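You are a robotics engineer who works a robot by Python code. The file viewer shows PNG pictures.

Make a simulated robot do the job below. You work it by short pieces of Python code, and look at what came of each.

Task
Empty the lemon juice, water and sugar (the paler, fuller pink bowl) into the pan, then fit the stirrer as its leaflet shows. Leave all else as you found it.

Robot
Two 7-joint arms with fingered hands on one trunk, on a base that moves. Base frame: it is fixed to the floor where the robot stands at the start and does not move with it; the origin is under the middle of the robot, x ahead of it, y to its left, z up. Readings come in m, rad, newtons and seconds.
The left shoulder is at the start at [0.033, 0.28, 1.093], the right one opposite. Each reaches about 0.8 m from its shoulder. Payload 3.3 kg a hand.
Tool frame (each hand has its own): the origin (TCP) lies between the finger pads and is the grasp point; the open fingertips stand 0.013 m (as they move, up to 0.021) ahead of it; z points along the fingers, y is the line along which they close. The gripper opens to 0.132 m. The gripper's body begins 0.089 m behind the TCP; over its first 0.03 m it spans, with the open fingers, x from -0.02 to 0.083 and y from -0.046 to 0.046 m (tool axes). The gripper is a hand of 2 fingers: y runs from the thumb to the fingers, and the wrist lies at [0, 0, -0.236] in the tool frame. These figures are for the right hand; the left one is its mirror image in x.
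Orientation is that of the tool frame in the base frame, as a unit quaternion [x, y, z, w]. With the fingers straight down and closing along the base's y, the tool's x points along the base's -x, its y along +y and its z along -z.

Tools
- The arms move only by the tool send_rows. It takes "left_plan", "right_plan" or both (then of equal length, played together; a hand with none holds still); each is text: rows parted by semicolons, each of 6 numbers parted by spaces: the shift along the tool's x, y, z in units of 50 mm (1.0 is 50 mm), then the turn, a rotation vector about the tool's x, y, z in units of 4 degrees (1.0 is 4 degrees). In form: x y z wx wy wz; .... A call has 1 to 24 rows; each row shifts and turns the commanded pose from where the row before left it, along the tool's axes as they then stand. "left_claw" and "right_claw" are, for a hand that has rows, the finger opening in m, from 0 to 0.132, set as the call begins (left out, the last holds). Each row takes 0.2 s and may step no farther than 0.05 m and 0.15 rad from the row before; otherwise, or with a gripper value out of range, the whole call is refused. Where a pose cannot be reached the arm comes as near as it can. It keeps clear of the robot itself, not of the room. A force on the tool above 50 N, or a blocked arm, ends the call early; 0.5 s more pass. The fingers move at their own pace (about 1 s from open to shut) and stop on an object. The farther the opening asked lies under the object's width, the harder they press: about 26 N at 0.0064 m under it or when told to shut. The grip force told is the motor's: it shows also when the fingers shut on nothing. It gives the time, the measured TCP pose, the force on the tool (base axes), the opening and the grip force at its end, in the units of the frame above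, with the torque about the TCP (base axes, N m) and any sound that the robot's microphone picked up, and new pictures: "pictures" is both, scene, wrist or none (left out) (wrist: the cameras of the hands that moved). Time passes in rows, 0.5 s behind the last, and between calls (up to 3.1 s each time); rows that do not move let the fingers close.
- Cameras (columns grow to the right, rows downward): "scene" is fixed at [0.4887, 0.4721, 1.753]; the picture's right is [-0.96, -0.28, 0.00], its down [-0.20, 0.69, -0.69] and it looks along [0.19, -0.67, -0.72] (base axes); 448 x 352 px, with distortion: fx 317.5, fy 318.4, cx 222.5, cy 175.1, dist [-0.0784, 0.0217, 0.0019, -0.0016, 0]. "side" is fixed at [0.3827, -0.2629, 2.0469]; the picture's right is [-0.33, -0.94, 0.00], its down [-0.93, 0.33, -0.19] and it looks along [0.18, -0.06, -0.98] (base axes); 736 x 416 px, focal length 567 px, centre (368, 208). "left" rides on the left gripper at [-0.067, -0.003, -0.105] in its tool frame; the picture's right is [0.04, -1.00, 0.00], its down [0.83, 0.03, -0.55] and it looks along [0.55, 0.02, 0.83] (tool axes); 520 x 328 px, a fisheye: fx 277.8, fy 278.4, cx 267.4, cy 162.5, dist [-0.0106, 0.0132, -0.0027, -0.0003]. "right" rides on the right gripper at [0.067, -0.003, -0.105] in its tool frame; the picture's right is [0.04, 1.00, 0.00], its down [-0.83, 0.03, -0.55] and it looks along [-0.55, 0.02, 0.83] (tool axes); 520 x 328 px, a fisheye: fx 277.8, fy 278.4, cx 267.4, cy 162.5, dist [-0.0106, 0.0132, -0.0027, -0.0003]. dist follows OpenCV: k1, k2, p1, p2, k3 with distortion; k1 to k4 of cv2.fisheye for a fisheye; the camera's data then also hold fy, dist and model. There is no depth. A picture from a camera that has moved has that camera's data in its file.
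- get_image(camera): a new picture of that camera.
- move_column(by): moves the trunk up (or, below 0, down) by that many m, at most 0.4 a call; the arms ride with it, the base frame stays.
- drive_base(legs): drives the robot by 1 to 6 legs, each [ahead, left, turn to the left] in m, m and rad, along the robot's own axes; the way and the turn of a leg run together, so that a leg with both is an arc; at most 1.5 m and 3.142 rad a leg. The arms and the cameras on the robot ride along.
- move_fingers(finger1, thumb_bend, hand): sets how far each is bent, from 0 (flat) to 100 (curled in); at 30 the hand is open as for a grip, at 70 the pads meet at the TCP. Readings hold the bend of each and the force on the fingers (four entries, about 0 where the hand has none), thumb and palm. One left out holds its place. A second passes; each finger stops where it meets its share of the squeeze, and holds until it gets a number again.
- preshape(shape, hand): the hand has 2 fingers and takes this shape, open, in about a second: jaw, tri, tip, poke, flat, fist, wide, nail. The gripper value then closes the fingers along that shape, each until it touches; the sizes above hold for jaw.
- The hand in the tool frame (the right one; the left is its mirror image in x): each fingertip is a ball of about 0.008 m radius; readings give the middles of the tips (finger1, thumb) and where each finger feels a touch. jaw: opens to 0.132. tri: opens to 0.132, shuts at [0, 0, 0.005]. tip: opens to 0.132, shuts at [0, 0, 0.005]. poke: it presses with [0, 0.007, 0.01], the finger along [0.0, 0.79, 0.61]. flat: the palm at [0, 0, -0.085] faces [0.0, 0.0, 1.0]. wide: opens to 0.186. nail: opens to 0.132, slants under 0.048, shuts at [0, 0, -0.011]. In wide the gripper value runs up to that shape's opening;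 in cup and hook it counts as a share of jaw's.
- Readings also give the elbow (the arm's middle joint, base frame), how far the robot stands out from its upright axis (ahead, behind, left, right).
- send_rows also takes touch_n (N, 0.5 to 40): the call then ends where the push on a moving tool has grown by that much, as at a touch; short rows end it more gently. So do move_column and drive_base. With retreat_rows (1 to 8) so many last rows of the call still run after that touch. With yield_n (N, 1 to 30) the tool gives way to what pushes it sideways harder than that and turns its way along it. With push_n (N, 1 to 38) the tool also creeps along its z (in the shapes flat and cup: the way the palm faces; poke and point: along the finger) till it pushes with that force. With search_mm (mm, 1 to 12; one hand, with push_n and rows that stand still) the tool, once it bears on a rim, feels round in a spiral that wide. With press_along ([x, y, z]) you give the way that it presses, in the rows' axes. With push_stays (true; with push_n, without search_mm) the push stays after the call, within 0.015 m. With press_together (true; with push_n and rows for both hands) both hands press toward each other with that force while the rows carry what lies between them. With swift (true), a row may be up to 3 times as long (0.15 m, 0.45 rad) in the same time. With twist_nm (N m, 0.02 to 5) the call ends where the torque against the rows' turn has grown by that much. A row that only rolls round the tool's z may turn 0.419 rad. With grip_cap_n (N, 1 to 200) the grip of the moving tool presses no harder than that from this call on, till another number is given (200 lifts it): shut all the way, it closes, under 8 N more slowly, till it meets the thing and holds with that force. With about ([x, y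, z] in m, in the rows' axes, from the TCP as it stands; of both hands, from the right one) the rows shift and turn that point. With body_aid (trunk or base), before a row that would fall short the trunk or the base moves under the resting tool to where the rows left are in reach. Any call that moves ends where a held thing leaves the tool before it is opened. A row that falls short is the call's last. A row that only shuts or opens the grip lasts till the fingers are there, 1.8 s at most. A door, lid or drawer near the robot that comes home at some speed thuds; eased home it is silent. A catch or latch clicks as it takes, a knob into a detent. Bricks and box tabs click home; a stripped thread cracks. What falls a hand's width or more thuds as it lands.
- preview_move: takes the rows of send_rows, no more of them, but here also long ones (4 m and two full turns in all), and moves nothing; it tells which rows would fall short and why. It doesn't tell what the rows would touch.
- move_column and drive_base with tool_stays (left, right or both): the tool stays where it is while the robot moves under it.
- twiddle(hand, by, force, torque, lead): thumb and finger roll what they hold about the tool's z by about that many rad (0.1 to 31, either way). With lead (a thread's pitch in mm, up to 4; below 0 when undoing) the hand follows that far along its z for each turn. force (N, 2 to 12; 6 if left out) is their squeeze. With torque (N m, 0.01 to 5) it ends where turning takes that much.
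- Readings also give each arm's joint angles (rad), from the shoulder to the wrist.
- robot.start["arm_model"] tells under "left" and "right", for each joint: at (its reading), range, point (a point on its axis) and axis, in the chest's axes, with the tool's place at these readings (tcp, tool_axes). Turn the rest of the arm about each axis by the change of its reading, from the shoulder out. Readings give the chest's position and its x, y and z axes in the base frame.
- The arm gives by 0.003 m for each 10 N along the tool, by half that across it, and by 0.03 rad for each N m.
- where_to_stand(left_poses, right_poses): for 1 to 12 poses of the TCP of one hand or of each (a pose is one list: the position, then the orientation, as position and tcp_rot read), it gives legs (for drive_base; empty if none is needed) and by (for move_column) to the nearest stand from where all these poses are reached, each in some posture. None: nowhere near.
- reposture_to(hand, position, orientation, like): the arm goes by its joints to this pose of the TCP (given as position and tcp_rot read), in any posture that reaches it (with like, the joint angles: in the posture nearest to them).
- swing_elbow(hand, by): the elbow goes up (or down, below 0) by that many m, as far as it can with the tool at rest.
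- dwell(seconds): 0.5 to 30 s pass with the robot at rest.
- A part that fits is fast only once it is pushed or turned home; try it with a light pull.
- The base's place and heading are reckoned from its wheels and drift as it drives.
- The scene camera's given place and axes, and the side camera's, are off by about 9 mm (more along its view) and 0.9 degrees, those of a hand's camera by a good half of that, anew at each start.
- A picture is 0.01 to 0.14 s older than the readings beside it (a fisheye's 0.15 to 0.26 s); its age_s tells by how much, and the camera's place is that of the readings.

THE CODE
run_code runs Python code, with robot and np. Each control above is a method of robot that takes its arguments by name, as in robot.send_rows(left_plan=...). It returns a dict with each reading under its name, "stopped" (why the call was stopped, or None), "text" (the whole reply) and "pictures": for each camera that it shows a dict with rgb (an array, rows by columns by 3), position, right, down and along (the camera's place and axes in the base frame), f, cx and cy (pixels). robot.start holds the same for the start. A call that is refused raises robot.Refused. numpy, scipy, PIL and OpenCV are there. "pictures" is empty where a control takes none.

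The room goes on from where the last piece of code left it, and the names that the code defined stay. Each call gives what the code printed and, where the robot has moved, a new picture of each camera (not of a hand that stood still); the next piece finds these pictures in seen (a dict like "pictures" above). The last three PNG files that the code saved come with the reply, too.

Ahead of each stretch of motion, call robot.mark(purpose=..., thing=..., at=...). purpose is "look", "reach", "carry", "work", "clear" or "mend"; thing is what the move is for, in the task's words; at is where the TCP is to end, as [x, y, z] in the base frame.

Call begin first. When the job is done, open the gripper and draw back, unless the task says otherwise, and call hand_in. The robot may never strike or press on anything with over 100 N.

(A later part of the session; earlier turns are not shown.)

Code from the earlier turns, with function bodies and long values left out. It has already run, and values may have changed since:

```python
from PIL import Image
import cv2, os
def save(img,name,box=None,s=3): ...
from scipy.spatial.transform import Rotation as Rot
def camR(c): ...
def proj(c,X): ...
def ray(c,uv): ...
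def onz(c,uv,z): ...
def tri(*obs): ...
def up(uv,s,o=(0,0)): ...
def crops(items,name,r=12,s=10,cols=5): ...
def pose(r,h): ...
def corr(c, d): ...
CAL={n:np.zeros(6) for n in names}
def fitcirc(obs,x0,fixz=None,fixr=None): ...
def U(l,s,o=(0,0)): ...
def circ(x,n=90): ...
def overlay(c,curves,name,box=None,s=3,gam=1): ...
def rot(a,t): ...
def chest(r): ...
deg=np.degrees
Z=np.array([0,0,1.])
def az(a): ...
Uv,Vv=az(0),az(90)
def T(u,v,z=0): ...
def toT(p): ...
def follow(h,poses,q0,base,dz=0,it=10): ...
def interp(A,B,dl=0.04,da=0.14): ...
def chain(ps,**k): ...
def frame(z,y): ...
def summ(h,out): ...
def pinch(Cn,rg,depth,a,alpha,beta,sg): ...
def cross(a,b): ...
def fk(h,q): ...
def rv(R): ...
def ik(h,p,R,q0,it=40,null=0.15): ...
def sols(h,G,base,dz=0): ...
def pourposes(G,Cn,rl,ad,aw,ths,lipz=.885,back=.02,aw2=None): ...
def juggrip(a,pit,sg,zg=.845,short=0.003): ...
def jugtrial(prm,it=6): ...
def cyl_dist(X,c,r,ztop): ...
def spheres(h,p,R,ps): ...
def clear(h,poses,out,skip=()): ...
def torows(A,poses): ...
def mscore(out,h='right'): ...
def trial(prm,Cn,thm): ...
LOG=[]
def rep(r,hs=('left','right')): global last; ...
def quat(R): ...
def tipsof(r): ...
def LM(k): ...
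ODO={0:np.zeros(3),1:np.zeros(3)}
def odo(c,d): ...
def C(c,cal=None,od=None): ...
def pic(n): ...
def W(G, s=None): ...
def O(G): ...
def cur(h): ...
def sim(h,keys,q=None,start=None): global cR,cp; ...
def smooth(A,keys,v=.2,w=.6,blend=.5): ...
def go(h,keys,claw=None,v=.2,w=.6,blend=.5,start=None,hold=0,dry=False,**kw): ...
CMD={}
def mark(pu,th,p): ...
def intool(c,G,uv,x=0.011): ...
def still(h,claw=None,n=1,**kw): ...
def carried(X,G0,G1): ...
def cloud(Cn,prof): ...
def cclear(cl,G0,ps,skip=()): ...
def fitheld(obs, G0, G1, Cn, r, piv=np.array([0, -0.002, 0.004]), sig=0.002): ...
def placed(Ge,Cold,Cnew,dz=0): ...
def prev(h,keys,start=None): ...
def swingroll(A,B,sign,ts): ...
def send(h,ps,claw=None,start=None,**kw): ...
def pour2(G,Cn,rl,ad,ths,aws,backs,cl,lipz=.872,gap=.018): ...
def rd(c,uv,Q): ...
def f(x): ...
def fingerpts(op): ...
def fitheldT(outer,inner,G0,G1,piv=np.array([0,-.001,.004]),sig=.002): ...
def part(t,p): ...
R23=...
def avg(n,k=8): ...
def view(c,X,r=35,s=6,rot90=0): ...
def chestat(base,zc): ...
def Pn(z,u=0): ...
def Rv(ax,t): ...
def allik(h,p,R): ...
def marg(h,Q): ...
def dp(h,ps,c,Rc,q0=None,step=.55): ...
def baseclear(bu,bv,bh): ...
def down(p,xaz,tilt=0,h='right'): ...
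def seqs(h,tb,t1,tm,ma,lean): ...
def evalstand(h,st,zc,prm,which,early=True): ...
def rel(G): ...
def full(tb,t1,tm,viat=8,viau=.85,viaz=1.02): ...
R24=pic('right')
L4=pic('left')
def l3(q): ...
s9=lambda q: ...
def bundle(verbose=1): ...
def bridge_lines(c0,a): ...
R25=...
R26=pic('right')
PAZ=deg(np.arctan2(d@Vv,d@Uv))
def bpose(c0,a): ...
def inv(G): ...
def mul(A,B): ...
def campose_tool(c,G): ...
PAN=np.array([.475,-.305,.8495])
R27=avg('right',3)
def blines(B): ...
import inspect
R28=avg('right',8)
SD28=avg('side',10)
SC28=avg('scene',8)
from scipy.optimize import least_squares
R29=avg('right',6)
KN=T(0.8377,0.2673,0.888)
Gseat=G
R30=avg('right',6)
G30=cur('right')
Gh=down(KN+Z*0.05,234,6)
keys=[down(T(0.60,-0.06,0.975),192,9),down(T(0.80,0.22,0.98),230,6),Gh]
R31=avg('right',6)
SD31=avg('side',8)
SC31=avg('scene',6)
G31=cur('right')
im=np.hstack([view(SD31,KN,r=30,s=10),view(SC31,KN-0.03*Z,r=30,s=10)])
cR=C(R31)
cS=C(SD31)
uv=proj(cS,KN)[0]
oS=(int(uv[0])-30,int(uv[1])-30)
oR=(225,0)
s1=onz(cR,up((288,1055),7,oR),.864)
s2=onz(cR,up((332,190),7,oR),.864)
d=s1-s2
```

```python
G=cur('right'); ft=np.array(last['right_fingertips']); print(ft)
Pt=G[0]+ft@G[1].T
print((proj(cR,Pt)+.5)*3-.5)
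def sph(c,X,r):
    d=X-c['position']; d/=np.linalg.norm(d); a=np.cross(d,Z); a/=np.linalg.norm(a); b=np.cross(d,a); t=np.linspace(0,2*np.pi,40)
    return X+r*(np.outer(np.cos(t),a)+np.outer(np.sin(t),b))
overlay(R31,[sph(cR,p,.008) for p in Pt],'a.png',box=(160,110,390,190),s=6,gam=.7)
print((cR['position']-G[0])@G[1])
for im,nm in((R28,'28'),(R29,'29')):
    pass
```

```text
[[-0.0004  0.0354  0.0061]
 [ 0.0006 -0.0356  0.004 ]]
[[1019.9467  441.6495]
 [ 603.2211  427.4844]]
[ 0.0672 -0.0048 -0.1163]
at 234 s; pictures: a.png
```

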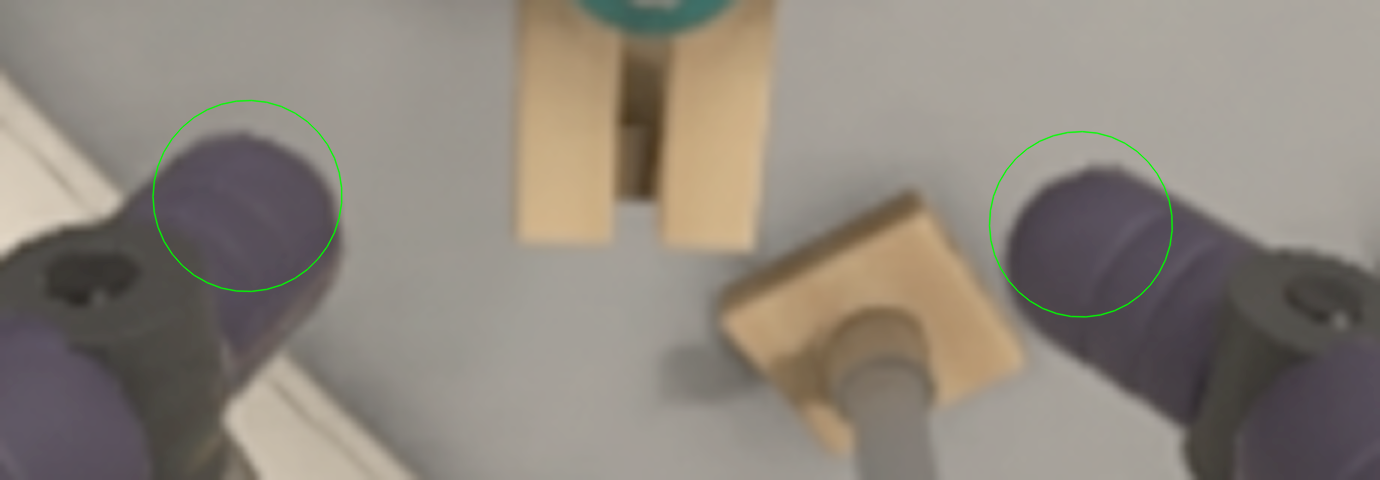

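```python
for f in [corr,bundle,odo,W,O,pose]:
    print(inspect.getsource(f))
print(CAL,ODO)
print(type(LM),len(LM)); 
try: print({k:len(v) for k,v in LM.items()})
except Exception as e: print(e)
print((R31['position']-pose(last,'right')[0])@pose(last,'right')[1], (R30['position']-O(G30)[0])@O(G30)[1])
print(R31.keys())
```

```text
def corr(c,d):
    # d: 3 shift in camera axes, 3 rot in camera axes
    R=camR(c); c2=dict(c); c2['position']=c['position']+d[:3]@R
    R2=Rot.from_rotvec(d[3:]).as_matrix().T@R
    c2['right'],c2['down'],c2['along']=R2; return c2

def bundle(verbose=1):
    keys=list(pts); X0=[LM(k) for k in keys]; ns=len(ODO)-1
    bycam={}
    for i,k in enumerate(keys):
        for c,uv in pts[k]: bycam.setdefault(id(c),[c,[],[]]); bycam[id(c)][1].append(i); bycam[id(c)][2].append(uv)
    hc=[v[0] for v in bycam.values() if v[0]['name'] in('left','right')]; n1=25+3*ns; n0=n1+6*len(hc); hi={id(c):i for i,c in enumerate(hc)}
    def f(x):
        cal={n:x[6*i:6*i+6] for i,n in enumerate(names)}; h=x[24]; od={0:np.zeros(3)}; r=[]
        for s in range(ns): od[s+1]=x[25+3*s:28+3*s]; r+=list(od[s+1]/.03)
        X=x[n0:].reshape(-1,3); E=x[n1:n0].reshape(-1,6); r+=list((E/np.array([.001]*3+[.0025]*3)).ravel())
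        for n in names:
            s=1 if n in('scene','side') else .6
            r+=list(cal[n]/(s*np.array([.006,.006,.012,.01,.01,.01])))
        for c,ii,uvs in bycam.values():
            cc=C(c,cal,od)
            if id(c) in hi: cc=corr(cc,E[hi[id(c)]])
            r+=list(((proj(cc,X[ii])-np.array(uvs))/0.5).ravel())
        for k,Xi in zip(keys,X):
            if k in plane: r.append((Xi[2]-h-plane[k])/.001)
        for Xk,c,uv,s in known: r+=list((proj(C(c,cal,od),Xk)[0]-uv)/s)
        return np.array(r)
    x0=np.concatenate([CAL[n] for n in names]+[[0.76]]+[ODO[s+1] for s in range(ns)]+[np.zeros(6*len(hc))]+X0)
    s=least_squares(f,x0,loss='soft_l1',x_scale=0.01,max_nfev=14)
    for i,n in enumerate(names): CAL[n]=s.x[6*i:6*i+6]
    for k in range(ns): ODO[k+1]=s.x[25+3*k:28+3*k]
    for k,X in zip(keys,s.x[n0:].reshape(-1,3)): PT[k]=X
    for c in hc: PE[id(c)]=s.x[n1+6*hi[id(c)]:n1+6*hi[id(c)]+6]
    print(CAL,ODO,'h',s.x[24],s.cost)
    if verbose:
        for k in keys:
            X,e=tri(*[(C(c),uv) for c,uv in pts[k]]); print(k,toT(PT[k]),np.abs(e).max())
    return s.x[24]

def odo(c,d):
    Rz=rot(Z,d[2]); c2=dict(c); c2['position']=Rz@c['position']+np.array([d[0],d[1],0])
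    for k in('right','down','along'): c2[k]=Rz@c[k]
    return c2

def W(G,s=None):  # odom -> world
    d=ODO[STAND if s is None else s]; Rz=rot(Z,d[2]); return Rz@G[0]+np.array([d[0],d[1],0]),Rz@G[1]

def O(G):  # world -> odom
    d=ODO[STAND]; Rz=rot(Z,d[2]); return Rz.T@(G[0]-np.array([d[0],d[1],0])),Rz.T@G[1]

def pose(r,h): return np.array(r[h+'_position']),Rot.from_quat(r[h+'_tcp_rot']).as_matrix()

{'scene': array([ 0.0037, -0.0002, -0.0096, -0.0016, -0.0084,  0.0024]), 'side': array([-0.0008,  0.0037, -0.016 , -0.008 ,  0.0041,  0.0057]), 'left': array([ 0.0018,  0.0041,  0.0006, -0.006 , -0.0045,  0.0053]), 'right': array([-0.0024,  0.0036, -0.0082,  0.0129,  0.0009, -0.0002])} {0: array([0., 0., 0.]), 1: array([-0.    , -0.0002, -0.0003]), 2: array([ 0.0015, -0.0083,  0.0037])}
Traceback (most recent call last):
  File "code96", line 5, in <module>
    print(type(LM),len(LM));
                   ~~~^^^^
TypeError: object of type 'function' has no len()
at 234 s; pictures: none, as the robot has not moved
```

```python
print(R31.keys())
for c_,G_ in((R31,G31),(R30,G30)):
    g=O(G_); print((c_['position']-g[0])@g[1], camR(c_)@g[1])
# log entries by opening
for i,r_ in enumerate(LOG[-14:]): print(len(LOG)-14+i,r_['clock'],r_.get('right_gripper_width'),r_.get('right_fingertips'),r_.get('right_position'))
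print(R25['position'],R26['position'],R24['position'])
ims=[R24,R26,R30,R31]
Image.fromarray(np.vstack([cv2.resize((255*(i_['rgb'][115:195,100:440]/255.)**.7).astype(np.uint8),None,fx=4,fy=4,interpolation=cv2.INTER_CUBIC) for i_ in [R24,R25,R30,R31]])).save('a.png')
```

```text
dict_keys(['position', 'right', 'down', 'along', 'f', 'cx', 'cy', 'fy', 'dist', 'model', 'age_s', 'rgb', 'name', 'stand'])
[ 0.0658 -0.0023 -0.1075] [[ 0.0399  0.9992  0.0007]
 [-0.8331  0.0336 -0.5521]
 [-0.5517  0.0215  0.8338]]
[ 0.0666 -0.0028 -0.1058] [[ 0.0416  0.9991 -0.0036]
 [-0.8335  0.0327 -0.5516]
 [-0.551   0.0259  0.8341]]
29 137.5 0.0011 [[0.0005, 0.0048, 0.0042], [0.0004, -0.0072, 0.0028]] [0.4557, -0.3191, 1.0168]
30 144.0 0.0012 [[0.0005, 0.0048, 0.0042], [0.0004, -0.0072, 0.0028]] [0.4276, -0.3338, 1.0233]
31 153.2 0.0011 [[0.0005, 0.0048, 0.0042], [0.0004, -0.0072, 0.0028]] [0.5451, -0.7204, 0.8602]
32 160.7 0.0004 [[0.0005, 0.0048, 0.0042], [0.0002, -0.0081, 0.004]] [0.545, -0.7206, 0.8606]
33 164.1 0.0005 [[0.0005, 0.0048, 0.0042], [0.0002, -0.0081, 0.004]] [0.5467, -0.7204, 0.8107]
34 181.2 0.0465 [[0.0002, 0.0298, 0.0044], [0.0005, -0.0313, 0.004]] [0.4772, -0.6898, 0.9519]
35 183.7 0.0465 [[0.0002, 0.0298, 0.0044], [0.0005, -0.0313, 0.004]] [0.213, -0.6419, 0.9312]
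36 189.8 0.0465 [[0.0002, 0.0298, 0.0044], [0.0005, -0.0313, 0.004]] [0.6942, 0.0007, 0.9286]
37 195.8 0.0617 [[-0.0001, 0.0395, 0.005], [-0.0007, -0.0392, 0.0041]] [0.7065, 0.0177, 0.7768]
38 200.3 0.0356 [[0.0009, 0.0262, 0.0056], [-0.0005, -0.0245, 0.0036]] [0.7074, 0.0186, 0.7776]
39 208.5 0.0356 [[-0.0003, 0.0247, 0.0055], [-0.0005, -0.0245, 0.0036]] [0.4729, -0.2995, 0.8869]
40 218.3 0.0355 [[-0.0003, 0.0247, 0.0055], [-0.0005, -0.0245, 0.0036]] [0.4743, -0.302, 0.8574]
41 226.3 0.0601 [[0.0, 0.0382, 0.005], [-0.0003, -0.0381, 0.0041]] [0.4741, -0.3012, 0.9428]
42 231.5 0.0549 [[-0.0004, 0.0354, 0.0061], [0.0006, -0.0356, 0.004]] [0.8775, -0.0151, 0.9368]
[ 0.6695 -0.0562  0.87  ] [ 0.668  -0.0558  0.8682] [ 0.6548 -0.0763  1.0202]
at 234 s; pictures: a.png
```

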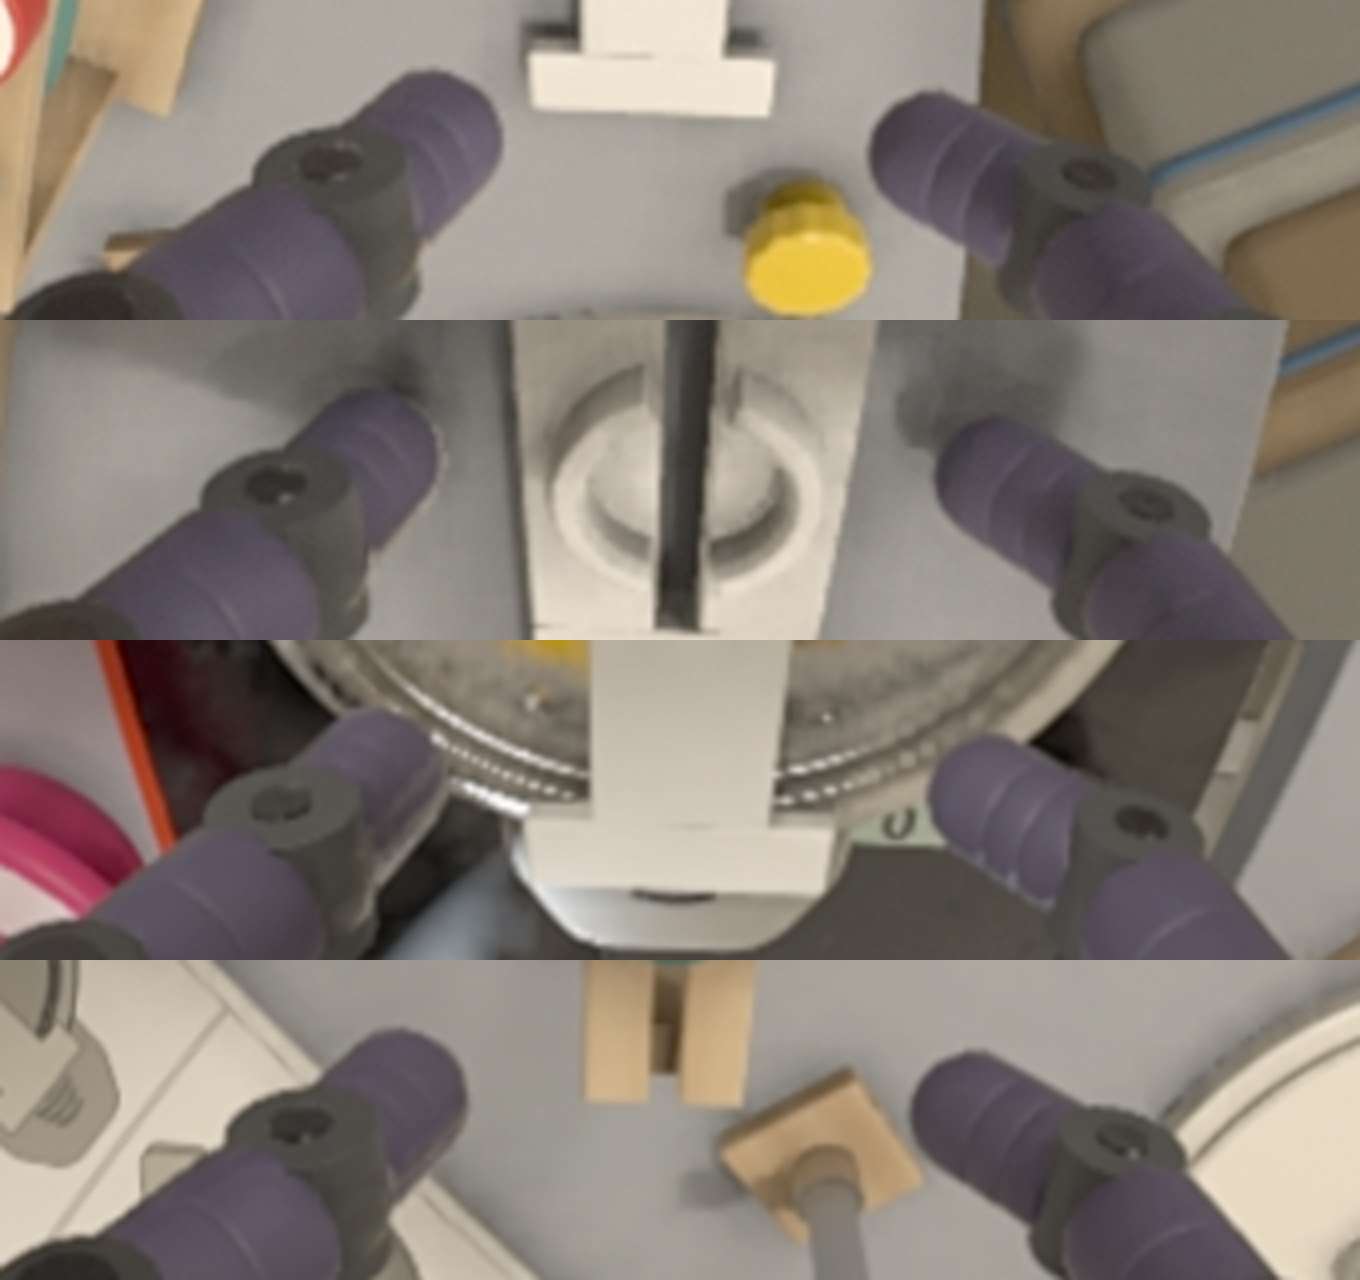

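```python
def unit(v): v=np.array(v,float); return v/np.linalg.norm(v)
Rm=Rot.from_matrix([camR(R31)@O(G31)[1],camR(R30)@O(G30)[1]]).mean().as_matrix()
CT0=dict(R31); CT0['position']=np.array([.067,-.003,-.105]); CT0['right'],CT0['down'],CT0['along']=Rm
tipobs=[(.0465,(437,136),(933,156)),(.0617,(375,135),(1000,159)),(.0601,(381,133),(992,157)),(.0549,(402,133),(976,154))]
def tipres(d):
    c=corr(CT0,d); r=[]
    for w,a,b in tipobs:
        r+=list(proj(c,[0,-(w/2+.008),.004])[0]-up(a,4,(100,115)))+list(proj(c,[0,w/2+.008,.005])[0]-up(b,4,(100,115)))
    return np.array(r)
print(np.round(tipres(CAL['right']),1))
s_=least_squares(lambda d: np.r_[tipres(d)/1.5,(d-CAL['right'])/np.array([.0015,.0015,.003,.002,.002,.003])],CAL['right'])
DT=s_.x; print(DT,np.round(tipres(DT),1))
CT=corr(CT0,DT); print(CT['position'])
def CW(G,img=None):
    c=dict(CT); c['position']=G[0]+G[1]@CT['position']
    for k in('right','down','along'): c[k]=G[1]@CT[k]
    if img is not None: c['rgb']=img['rgb']
    return c
def ov(c,curves,name,box=None,s=3,gam=1):
    im=c['rgb']; box=box or (0,0,im.shape[1],im.shape[0])
    im=cv2.resize(im[box[1]:box[3],box[0]:box[2]],None,fx=s,fy=s,interpolation=cv2.INTER_CUBIC).copy()
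    im=(255*(im/255.)**gam).astype(np.uint8)
    for Q in curves:
        q=(proj(c,Q)-np.array(box[:2])+.5)*s-.5
        if len(q)==1: cv2.drawMarker(im,tuple(int(round(a)) for a in q[0]),(0,255,0),cv2.MARKER_CROSS,12,1)
        else: cv2.polylines(im,[np.round(q*8).astype(np.int32)],False,(0,255,0),1,cv2.LINE_AA,3)
    Image.fromarray(im).save(name)
Gc=CMD['right']; print(toT(Gc[0]),toT(G31[0]))
cR=CW(Gc,R31)
for nm,a,b in [('pin',(309,742),(310,316)),('knobtop',(311,710),(317,319)),('c1',(425,1060),(108,263))]:
    X,e=tri((cR,up(a,7,oR)),(cS,up(b,10,oS))); print(nm,toT(X),e)
for zt in (0.878,0.880,0.882): print(toT(onz(cR,up((311,710),7,oR),zt)))
# bridge in arm's frame
c30=CW(G30,R30); print('slot ends',toT(onz(c30,up((833,114),3),.8555)),toT(onz(c30,up((819,334),3),.8555)))
c29=CW(Gseat,R29); print('slot ends',toT(onz(c29,up((832,298),3),.8555)),toT(onz(c29,up((814,585),3),.8555)),toT(onz(c29,up((853,66),3),.8585)))
```

```text
[ 0.4 -0.5  1.  -2.1  1.1 -0.7 -1.6 -2.3  1.2 -0.2 -1.1 -1.8  0.9 -0.  -1.9 -1.3]
[-0.0024  0.003  -0.0065  0.013   0.0009 -0.0016] [-0.4  0.4  1.8 -1.   0.2  0.2 -0.7 -1.1  0.3  0.8 -0.2 -0.6  0.1  0.9 -1.  -0.1]
[ 0.068  -0.0055 -0.1121]
[0.8377 0.2673 0.938 ] [0.8377 0.2671 0.9368]
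pin [0.8439 0.2739 0.868 ] [array([ 0.3, -0.6]), array([-0.1, -0.2])]
knobtop [0.8429 0.2722 0.8667] [array([-0.1,  0.6]), array([0.1, 0.1])]
c1 [0.8606 0.3235 0.8542] [array([-0.5,  0.4]), array([0. , 0.2])]
[0.8395 0.2672 0.878 ]
[0.839  0.2664 0.88  ]
[0.8385 0.2656 0.882 ]
slot ends [ 0.5216 -0.1345  0.8555] [ 0.5818 -0.1336  0.8555]
slot ends [ 0.5218 -0.1367  0.8555] [ 0.5821 -0.1351  0.8555] [ 0.4883 -0.1368  0.8585]
at 234 s; pictures: none, as the robot has not moved
```

```python
K=T(0.8394,0.2672,0.880)
def knobl(K): return [circ([*K,.0108]),circ([*(K-.0165*Z),.0108]),circ([*(K+.0065*Z),.0035])]
tiles=[]
for im in (SC28,R24,R25,R27,R30,L4,R23,SD28):
    uv=proj(C(im),K)[0]; print(im['name'],uv,np.linalg.norm(C(im)['position']-K))
    if 20<uv[0]<im['rgb'].shape[1]-20 and 20<uv[1]<im['rgb'].shape[0]-20:
        b=(int(uv[0])-20,int(uv[1])-20,int(uv[0])+20,int(uv[1])+20)
        overlay(im,knobl(K),'t.png',box=b,s=10,gam=.7); tiles.append(np.array(Image.open('t.png')))
while len(tiles)%3: tiles.append(tiles[0]*0)
Image.fromarray(np.vstack([np.hstack(tiles[i:i+3]) for i in range(0,len(tiles),3)])).save('t.png')
```

```text
scene [151.1667 231.5145] 1.0864432634992753
right [ 83.2362 168.7815] 0.2761910348878568
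right [ -3.1584 322.6314] 0.21357334660302776
right [485.208  288.4392] 0.5667009933069698
right [476.9108 261.4398] 0.5789369178288775
left [-124.1926  108.2146] 0.8969160377774955
right [451.3253 401.1675] 0.828900102602182
side [183.6654 127.1482] 1.3069418614267647
at 234 s; pictures: t.png
```

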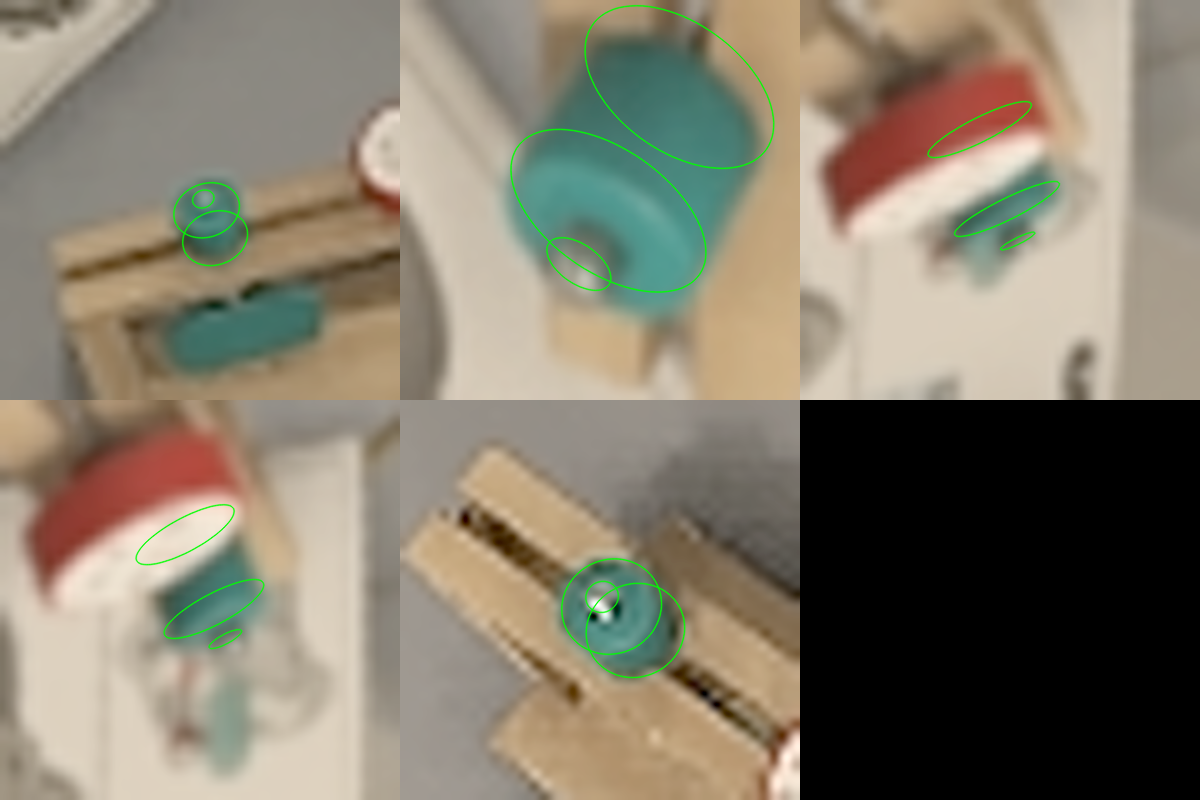

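```python
K=onz(cR,up((311,710),7,oR),0.8805); print(toT(K))
Rg=down(K,233.8,6)[1]; Gg=(K-0.005*Z-Rg@np.array([0,0,.0045]),Rg)
mark('reach','stirrer paddle',Gg[0])
r=go('right',[(Gg[0]+0.02*Z,Rg,.1,.5),(Gg[0],Rg,.06,.5)],claw=0.036,start=Gc,blend=.3)
R32=avg('right',6); G32=cur('right')
ov(CW(Gg,R32),knobl(K),'a.png',box=(190,70,350,210),s=6,gam=.8)
```

```text
[0.8389 0.2662 0.8805]
t 235.5 stopped: None base [0.4706, 0.5026, 0.052] chest [0.4825, 0.5027, 1.2044]
  right [0.8773, -0.0175, 0.881] [-0.297, 0.953, 0.019, 0.051] F [-0.3, -0.6, 0.3] T [-0.01, 0.04, -0.02] w 0.0357 gf 0.0 q [-0.803, 2.203, 0.086, 1.529, -0.616, 0.454, -0.033]
  rows 6 err mm [-0.6 -0.9  1. ] deg [0.41 0.   0.05]
   ["right joints allow a turn about the tool's z of: [3.316, -3.316]"]
at 236 s; pictures: scene, right, side, a.png
```

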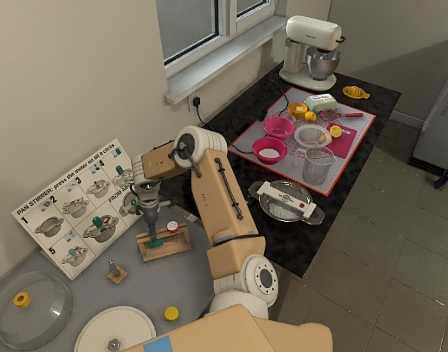

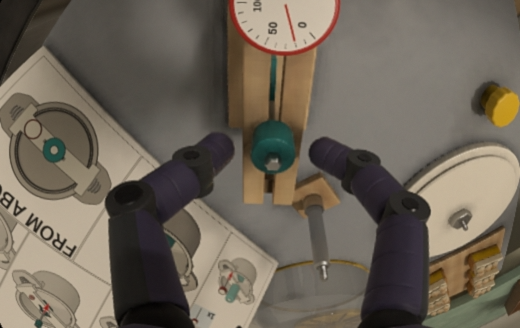

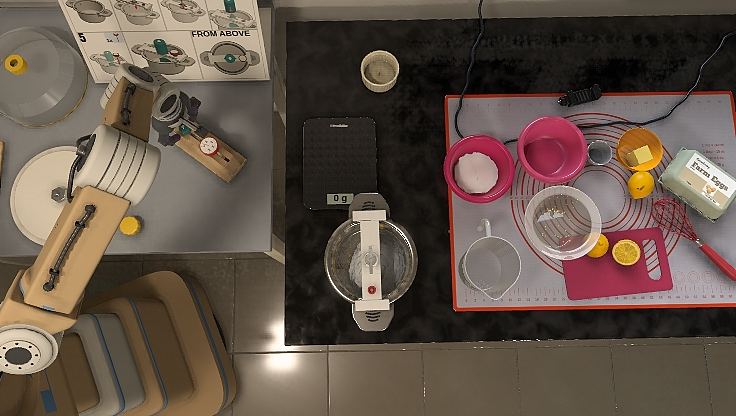

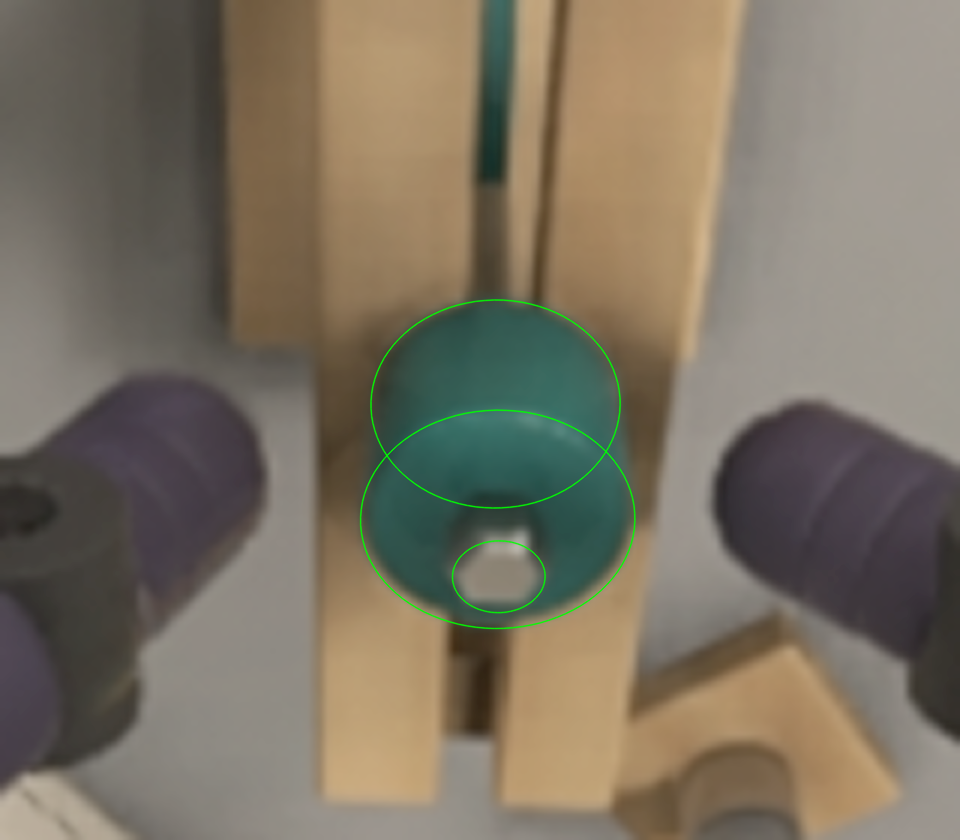

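```python
r=still('right',0.012,2,grip_cap_n=20)
R33=avg('right',6)
ov(CW(Gg,R33),knobl(K),'a.png',box=(190,30,350,210),s=5,gam=.8)
```

```text
t 240.8 stopped: None base [0.4706, 0.5026, 0.052] chest [0.4824, 0.5028, 1.2044]
  right [0.8774, -0.0174, 0.8806] [-0.296, 0.954, 0.018, 0.052] F [0.3, 1.2, -0.3] T [-0.02, 0.02, 0.02] w 0.0214 gf 20.1 q [-0.805, 2.203, 0.087, 1.529, -0.616, 0.454, -0.031]
   [16.6, 0.0, 0.0, 0.0, 16.3, 0.1] [[0.0006, 0.0147, 0.0043], [0.0006, -0.0173, 0.0032]] ["right joints allow a turn about the tool's z of: [3.316, -3.316]"]
at 242 s; pictures: scene, right, side, a.png
```

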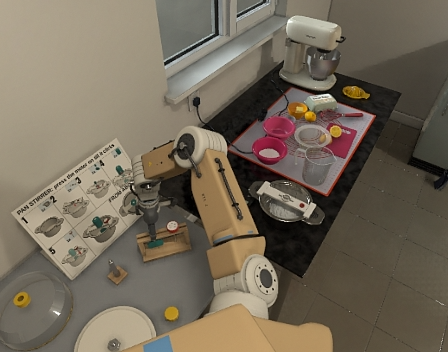

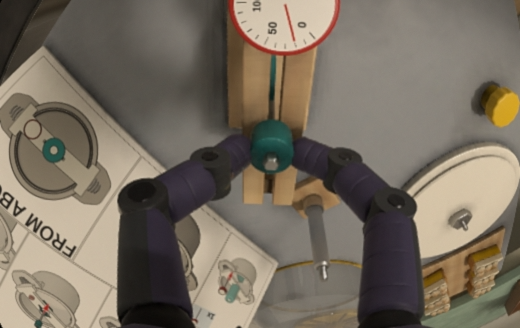

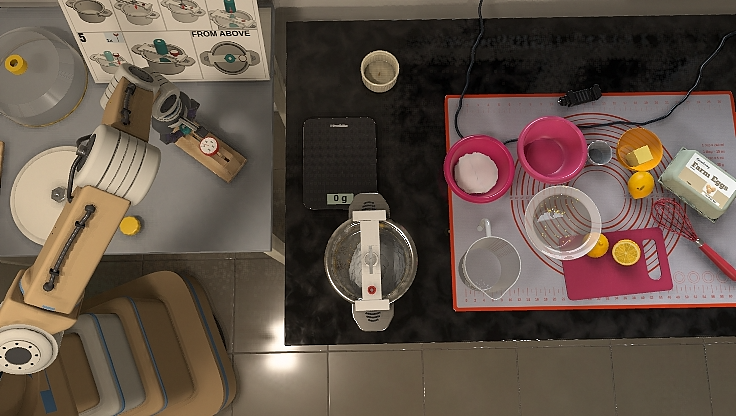

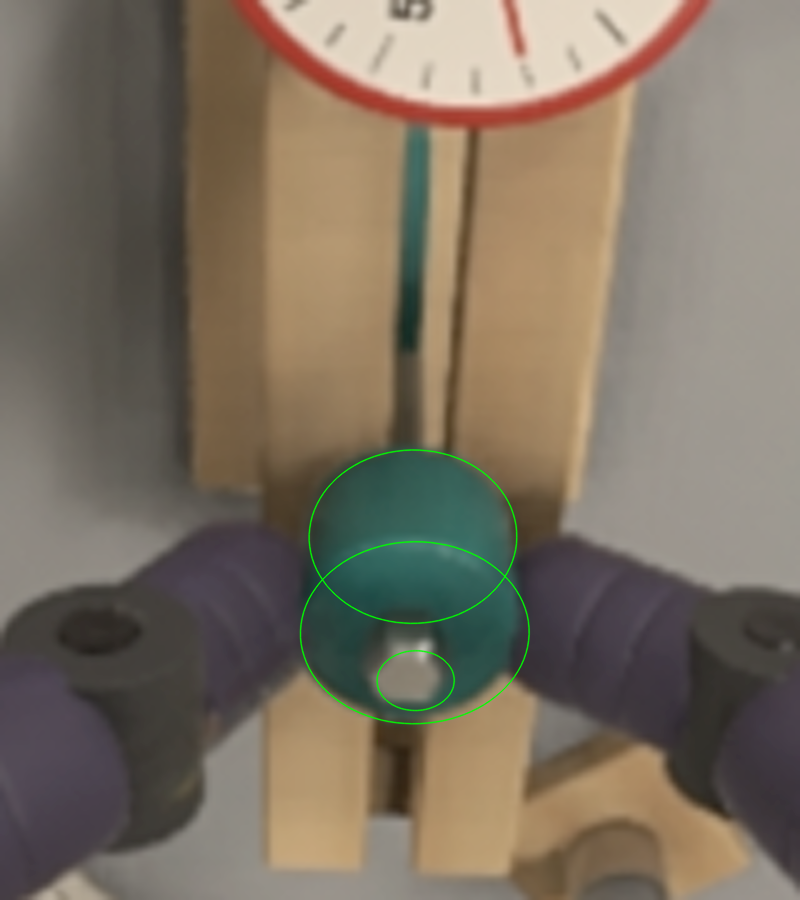

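```python
y_=Rg[:,1]
ps=[(Gg[0]+0.0007*y_+Z*z,Rg) for z in np.arange(0.005,0.1001,0.005)]
mark('carry','stirrer paddle',Pn(0.872))
r=send('right',ps,start=Gg,touch_n=4)
R34=avg('right',6); SC34=avg('scene',6); G34=cur('right')
save(R34,'a.png',box=(190,0,350,210),s=5)
save(SC34,'b.png',box=(115,180,205,270),s=10)
```

```text
t 246.4 stopped: None base [0.4706, 0.5026, 0.052] chest [0.4824, 0.5028, 1.2044]
  right [0.8772, -0.0158, 0.9818] [-0.296, 0.954, 0.019, 0.053] F [-0.8, -0.4, -1.0] T [-0.01, -0.02, 0.02] w 0.021 gf 19.4 q [-0.496, 2.288, 0.002, 1.564, -0.792, 0.627, -0.068]
  rows 20 err mm [-0.3  0.3  1.8] deg [ 0.48 -0.21 -0.1 ]
at 248 s; pictures: scene, right, side, a.png, b.png
```

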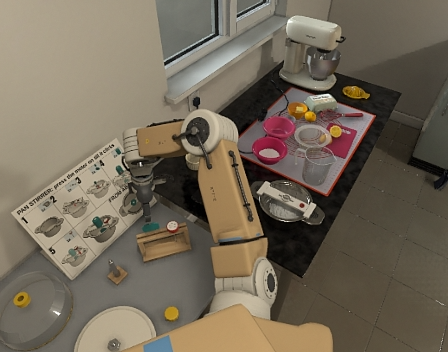

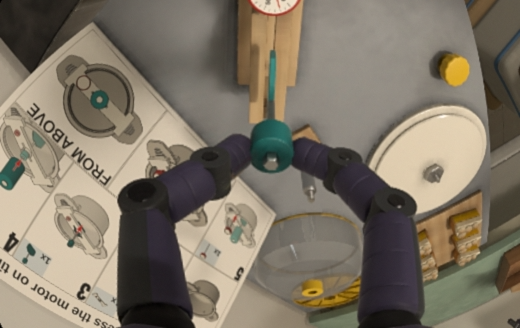

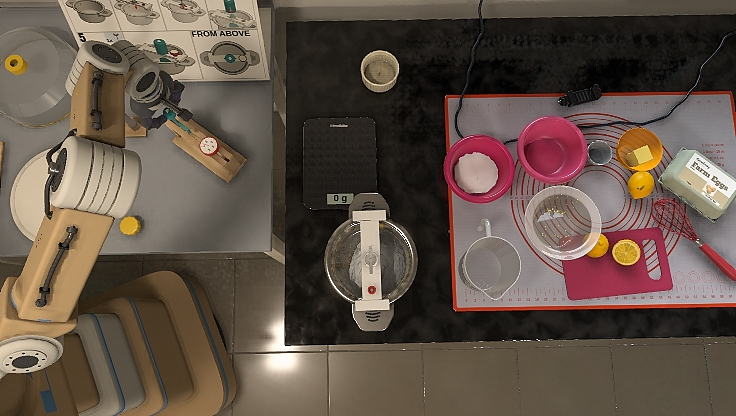

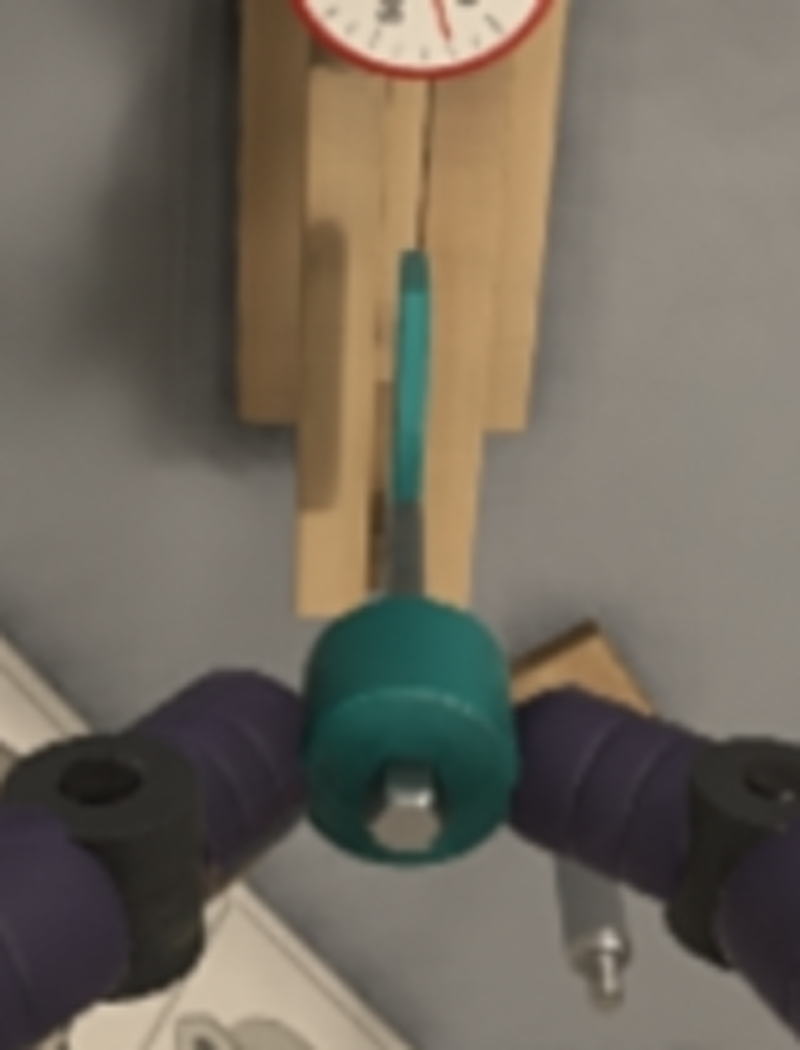

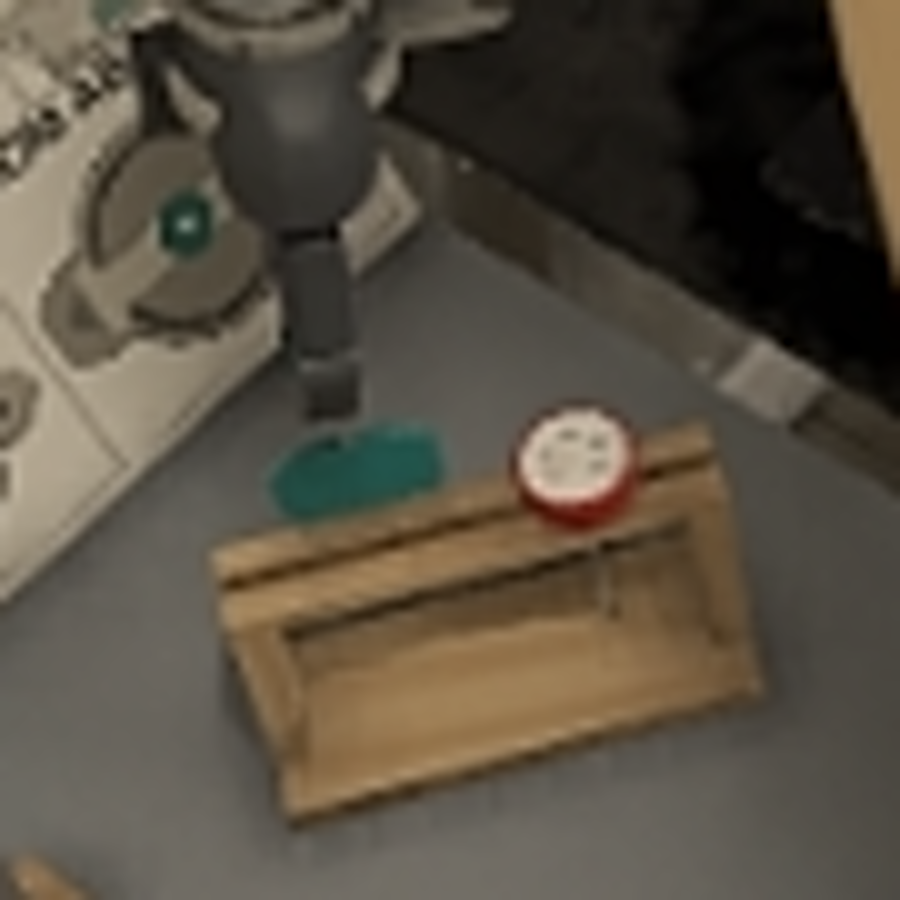

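```python
Gl=CMD['right']; K1=K+(Gl[0]-Gg[0])-0.0007*y_
e_=az(233.8); n_=az(233.8-90)
def onplane(c,uv,p0,n):
    d=ray(c,uv); return c['position']+d*((p0-c['position'])@n)/(d@n)
cs=C(SC34)
for nm,p in [('L',(270,487)),('LB',(290,520)),('RB',(425,497)),('R',(446,465)),('RT',(428,425)),('T',(345,432)),('LT',(300,445)),('B',(360,513))]:
    X=onplane(cs,up(p,10,(115,180)),K1,n_)-K1; print(nm,round(X@e_,4),round(X[2],4))
cw=CW(Gl,R34); o_=(190,0)
for nm,p in [('tip',(414,251)),('cor',(414,291)),('join',(407,500)),('knobtop',(410,775)),('pin',(405,818)),('foot',(410,598))]:
    d=ray(cw,up(p,5,o_)); out=[]
    for dz in (0.0065,0,-.0165,-.05,-.06,-.07,-.08,-.09):
        X=onz(cw,up(p,5,o_),K1[2]+dz)-K1; out.append((dz,round(X@e_*1000,1),round(X@n_*1000,1)))
    print(nm,out)
print(n_@y_)
```

```text
L -0.0271 -0.0698
LB -0.0244 -0.0898
RB 0.0192 -0.0971
R 0.0284 -0.083
RT 0.0262 -0.0596
T 0.0005 -0.0519
LT -0.0141 -0.0524
B -0.0024 -0.0962
tip [(0.0065, np.float64(52.9), np.float64(-2.2)), (0, np.float64(51.1), np.float64(-2.0)), (-0.0165, np.float64(46.5), np.float64(-1.5)), (-0.05, np.float64(37.2), np.float64(-0.6)), (-0.06, np.float64(34.5), np.float64(-0.4)), (-0.07, np.float64(31.7), np.float64(-0.1)), (-0.08, np.float64(28.9), np.float64(0.2)), (-0.09, np.float64(26.2), np.float64(0.4))]
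cor [(0.0065, np.float64(49.8), np.float64(-2.0)), (0, np.float64(47.8), np.float64(-1.8)), (-0.0165, np.float64(42.7), np.float64(-1.3)), (-0.05, np.float64(32.4), np.float64(-0.4)), (-0.06, np.float64(29.3), np.float64(-0.1)), (-0.07, np.float64(26.3), np.float64(0.2)), (-0.08, np.float64(23.2), np.float64(0.5)), (-0.09, np.float64(20.1), np.float64(0.7))]
join [(0.0065, np.float64(32.9), np.float64(-1.7)), (0, np.float64(29.7), np.float64(-1.5)), (-0.0165, np.float64(21.8), np.float64(-1.0)), (-0.05, np.float64(5.6), np.float64(0.1)), (-0.06, np.float64(0.8), np.float64(0.4)), (-0.07, np.float64(-4.0), np.float64(0.7)), (-0.08, np.float64(-8.9), np.float64(1.1)), (-0.09, np.float64(-13.7), np.float64(1.4))]
knobtop [(0.0065, np.float64(6.3), np.float64(-0.1)), (0, np.float64(1.4), np.float64(0.2)), (-0.0165, np.float64(-11.1), np.float64(1.0)), (-0.05, np.float64(-36.4), np.float64(2.6)), (-0.06, np.float64(-43.9), np.float64(3.1)), (-0.07, np.float64(-51.5), np.float64(3.6)), (-0.08, np.float64(-59.1), np.float64(4.1)), (-0.09, np.float64(-66.6), np.float64(4.5))]
pin [(0.0065, np.float64(1.4), np.float64(-0.3)), (0, np.float64(-3.8), np.float64(0.0)), (-0.0165, np.float64(-17.1), np.float64(0.8)), (-0.05, np.float64(-44.1), np.float64(2.3)), (-0.06, np.float64(-52.1), np.float64(2.8)), (-0.07, np.float64(-60.2), np.float64(3.2)), (-0.08, np.float64(-68.2), np.float64(3.7)), (-0.09, np.float64(-76.3), np.float64(4.1))]
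foot [(0.0065, np.float64(24.1), np.float64(-1.0)), (0, np.float64(20.4), np.float64(-0.8)), (-0.0165, np.float64(10.9), np.float64(-0.1)), (-0.05, np.float64(-8.2), np.float64(1.2)), (-0.06, np.float64(-13.9), np.float64(1.6)), (-0.07, np.float64(-19.7), np.float64(1.9)), (-0.08, np.float64(-25.4), np.float64(2.3)), (-0.09, np.float64(-31.1), np.float64(2.7))]
1.0
at 248 s; pictures: none, as the robot has not moved
```

```python
HK=(Gl[1].T@(K1+0.0007*e_+0.0003*n_-0.0007*Z-Gl[0]),Gl[1].T@np.stack([e_,-n_,Z],1))  # paddle frame in tool: origin knob top, x toward camera side, z up
print(np.linalg.det(HK[1]),HK)
SL=T(0.5518,-0.135,0.8555); SAZ=1.1
def handfor(H,p,a): 
    return mul((np.array(p),np.stack([az(a),az(a+90),Z],1)),inv(H))
Gp=handfor(HK,SL+Z*0.107,180+SAZ); print(toT(Gp[0]))
keys=[(Gl[0]+0.035*Z,Gl[1],.12,.5),handfor(HK,T(0.585,-0.085,1.005),186),handfor(HK,SL+Z*0.135,180+SAZ)+(.15,.5),Gp+(.08,.5)]
ps=smooth(Gl,keys,.22,.6,.6); print(len(ps),[round(p[0][2],3) for p in ps])
if 'every row' in robot.preview_move(right_plan=torows(Gl,ps))['text']:
    r=go('right',keys,start=Gl,v=.22,w=.6,blend=.6)
    R35=avg('right',6); G35=cur('right'); SC35=avg('scene',6)
    def padl(P):
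        o=np.array([(.002,-.0165),(.002,-.056),(.02,-.058),(.027,-.068),(.027,-.084),(.02,-.094),(-.02,-.094),(-.027,-.084),(-.027,-.068),(-.02,-.058),(-.002,-.056),(-.002,-.0165)])
        return [P[0]+np.outer(o[:,0],P[1][:,0])+np.outer(o[:,1],P[1][:,2]),circ([*P[0],.0105])]
    ov(CW(Gp,R35),blines(bpose(SL,SAZ)),'a.png',box=(200,0,350,190),s=6,gam=.8)
    save(R35,'b.png',box=(230,0,320,120),s=9)
```

```text
1.0000000000000002 (array([ 0.0002, -0.0004,  0.0002]), array([[ 0.9945,  0.    , -0.1045],
       [ 0.    , -1.    , -0.    ],
       [-0.1045,  0.    , -0.9945]]))
[ 0.552  -0.1346  0.9627]
19 [np.float64(0.982), np.float64(0.992), np.float64(1.007), np.float64(1.014), np.float64(1.013), np.float64(1.012), np.float64(1.011), np.float64(1.01), np.float64(1.009), np.float64(1.008), np.float64(1.007), np.float64(1.007), np.float64(1.005), np.float64(1.001), np.float64(0.994), np.float64(0.983), np.float64(0.971), np.float64(0.964), np.float64(0.963)]
t 255.2 stopped: None base [0.4706, 0.5026, 0.052] chest [0.4801, 0.5028, 1.2035]
  right [0.4748, -0.3014, 0.9614] [0.156, 0.986, -0.006, 0.053] F [-0.3, 0.2, -0.6] T [0.01, 0.0, 0.02] w 0.0206 gf 19.9 q [0.658, 2.009, -1.717, 0.777, -0.813, 1.009, -0.447]
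  rows 19 err mm [-0.7 -1.  -1.3] deg [ 0.22 -0.19  0.15]
   ["right joints allow a turn about the tool's z of: [3.84, -4.014]"]
at 257 s; pictures: scene, right, side, a.png, b.png
```

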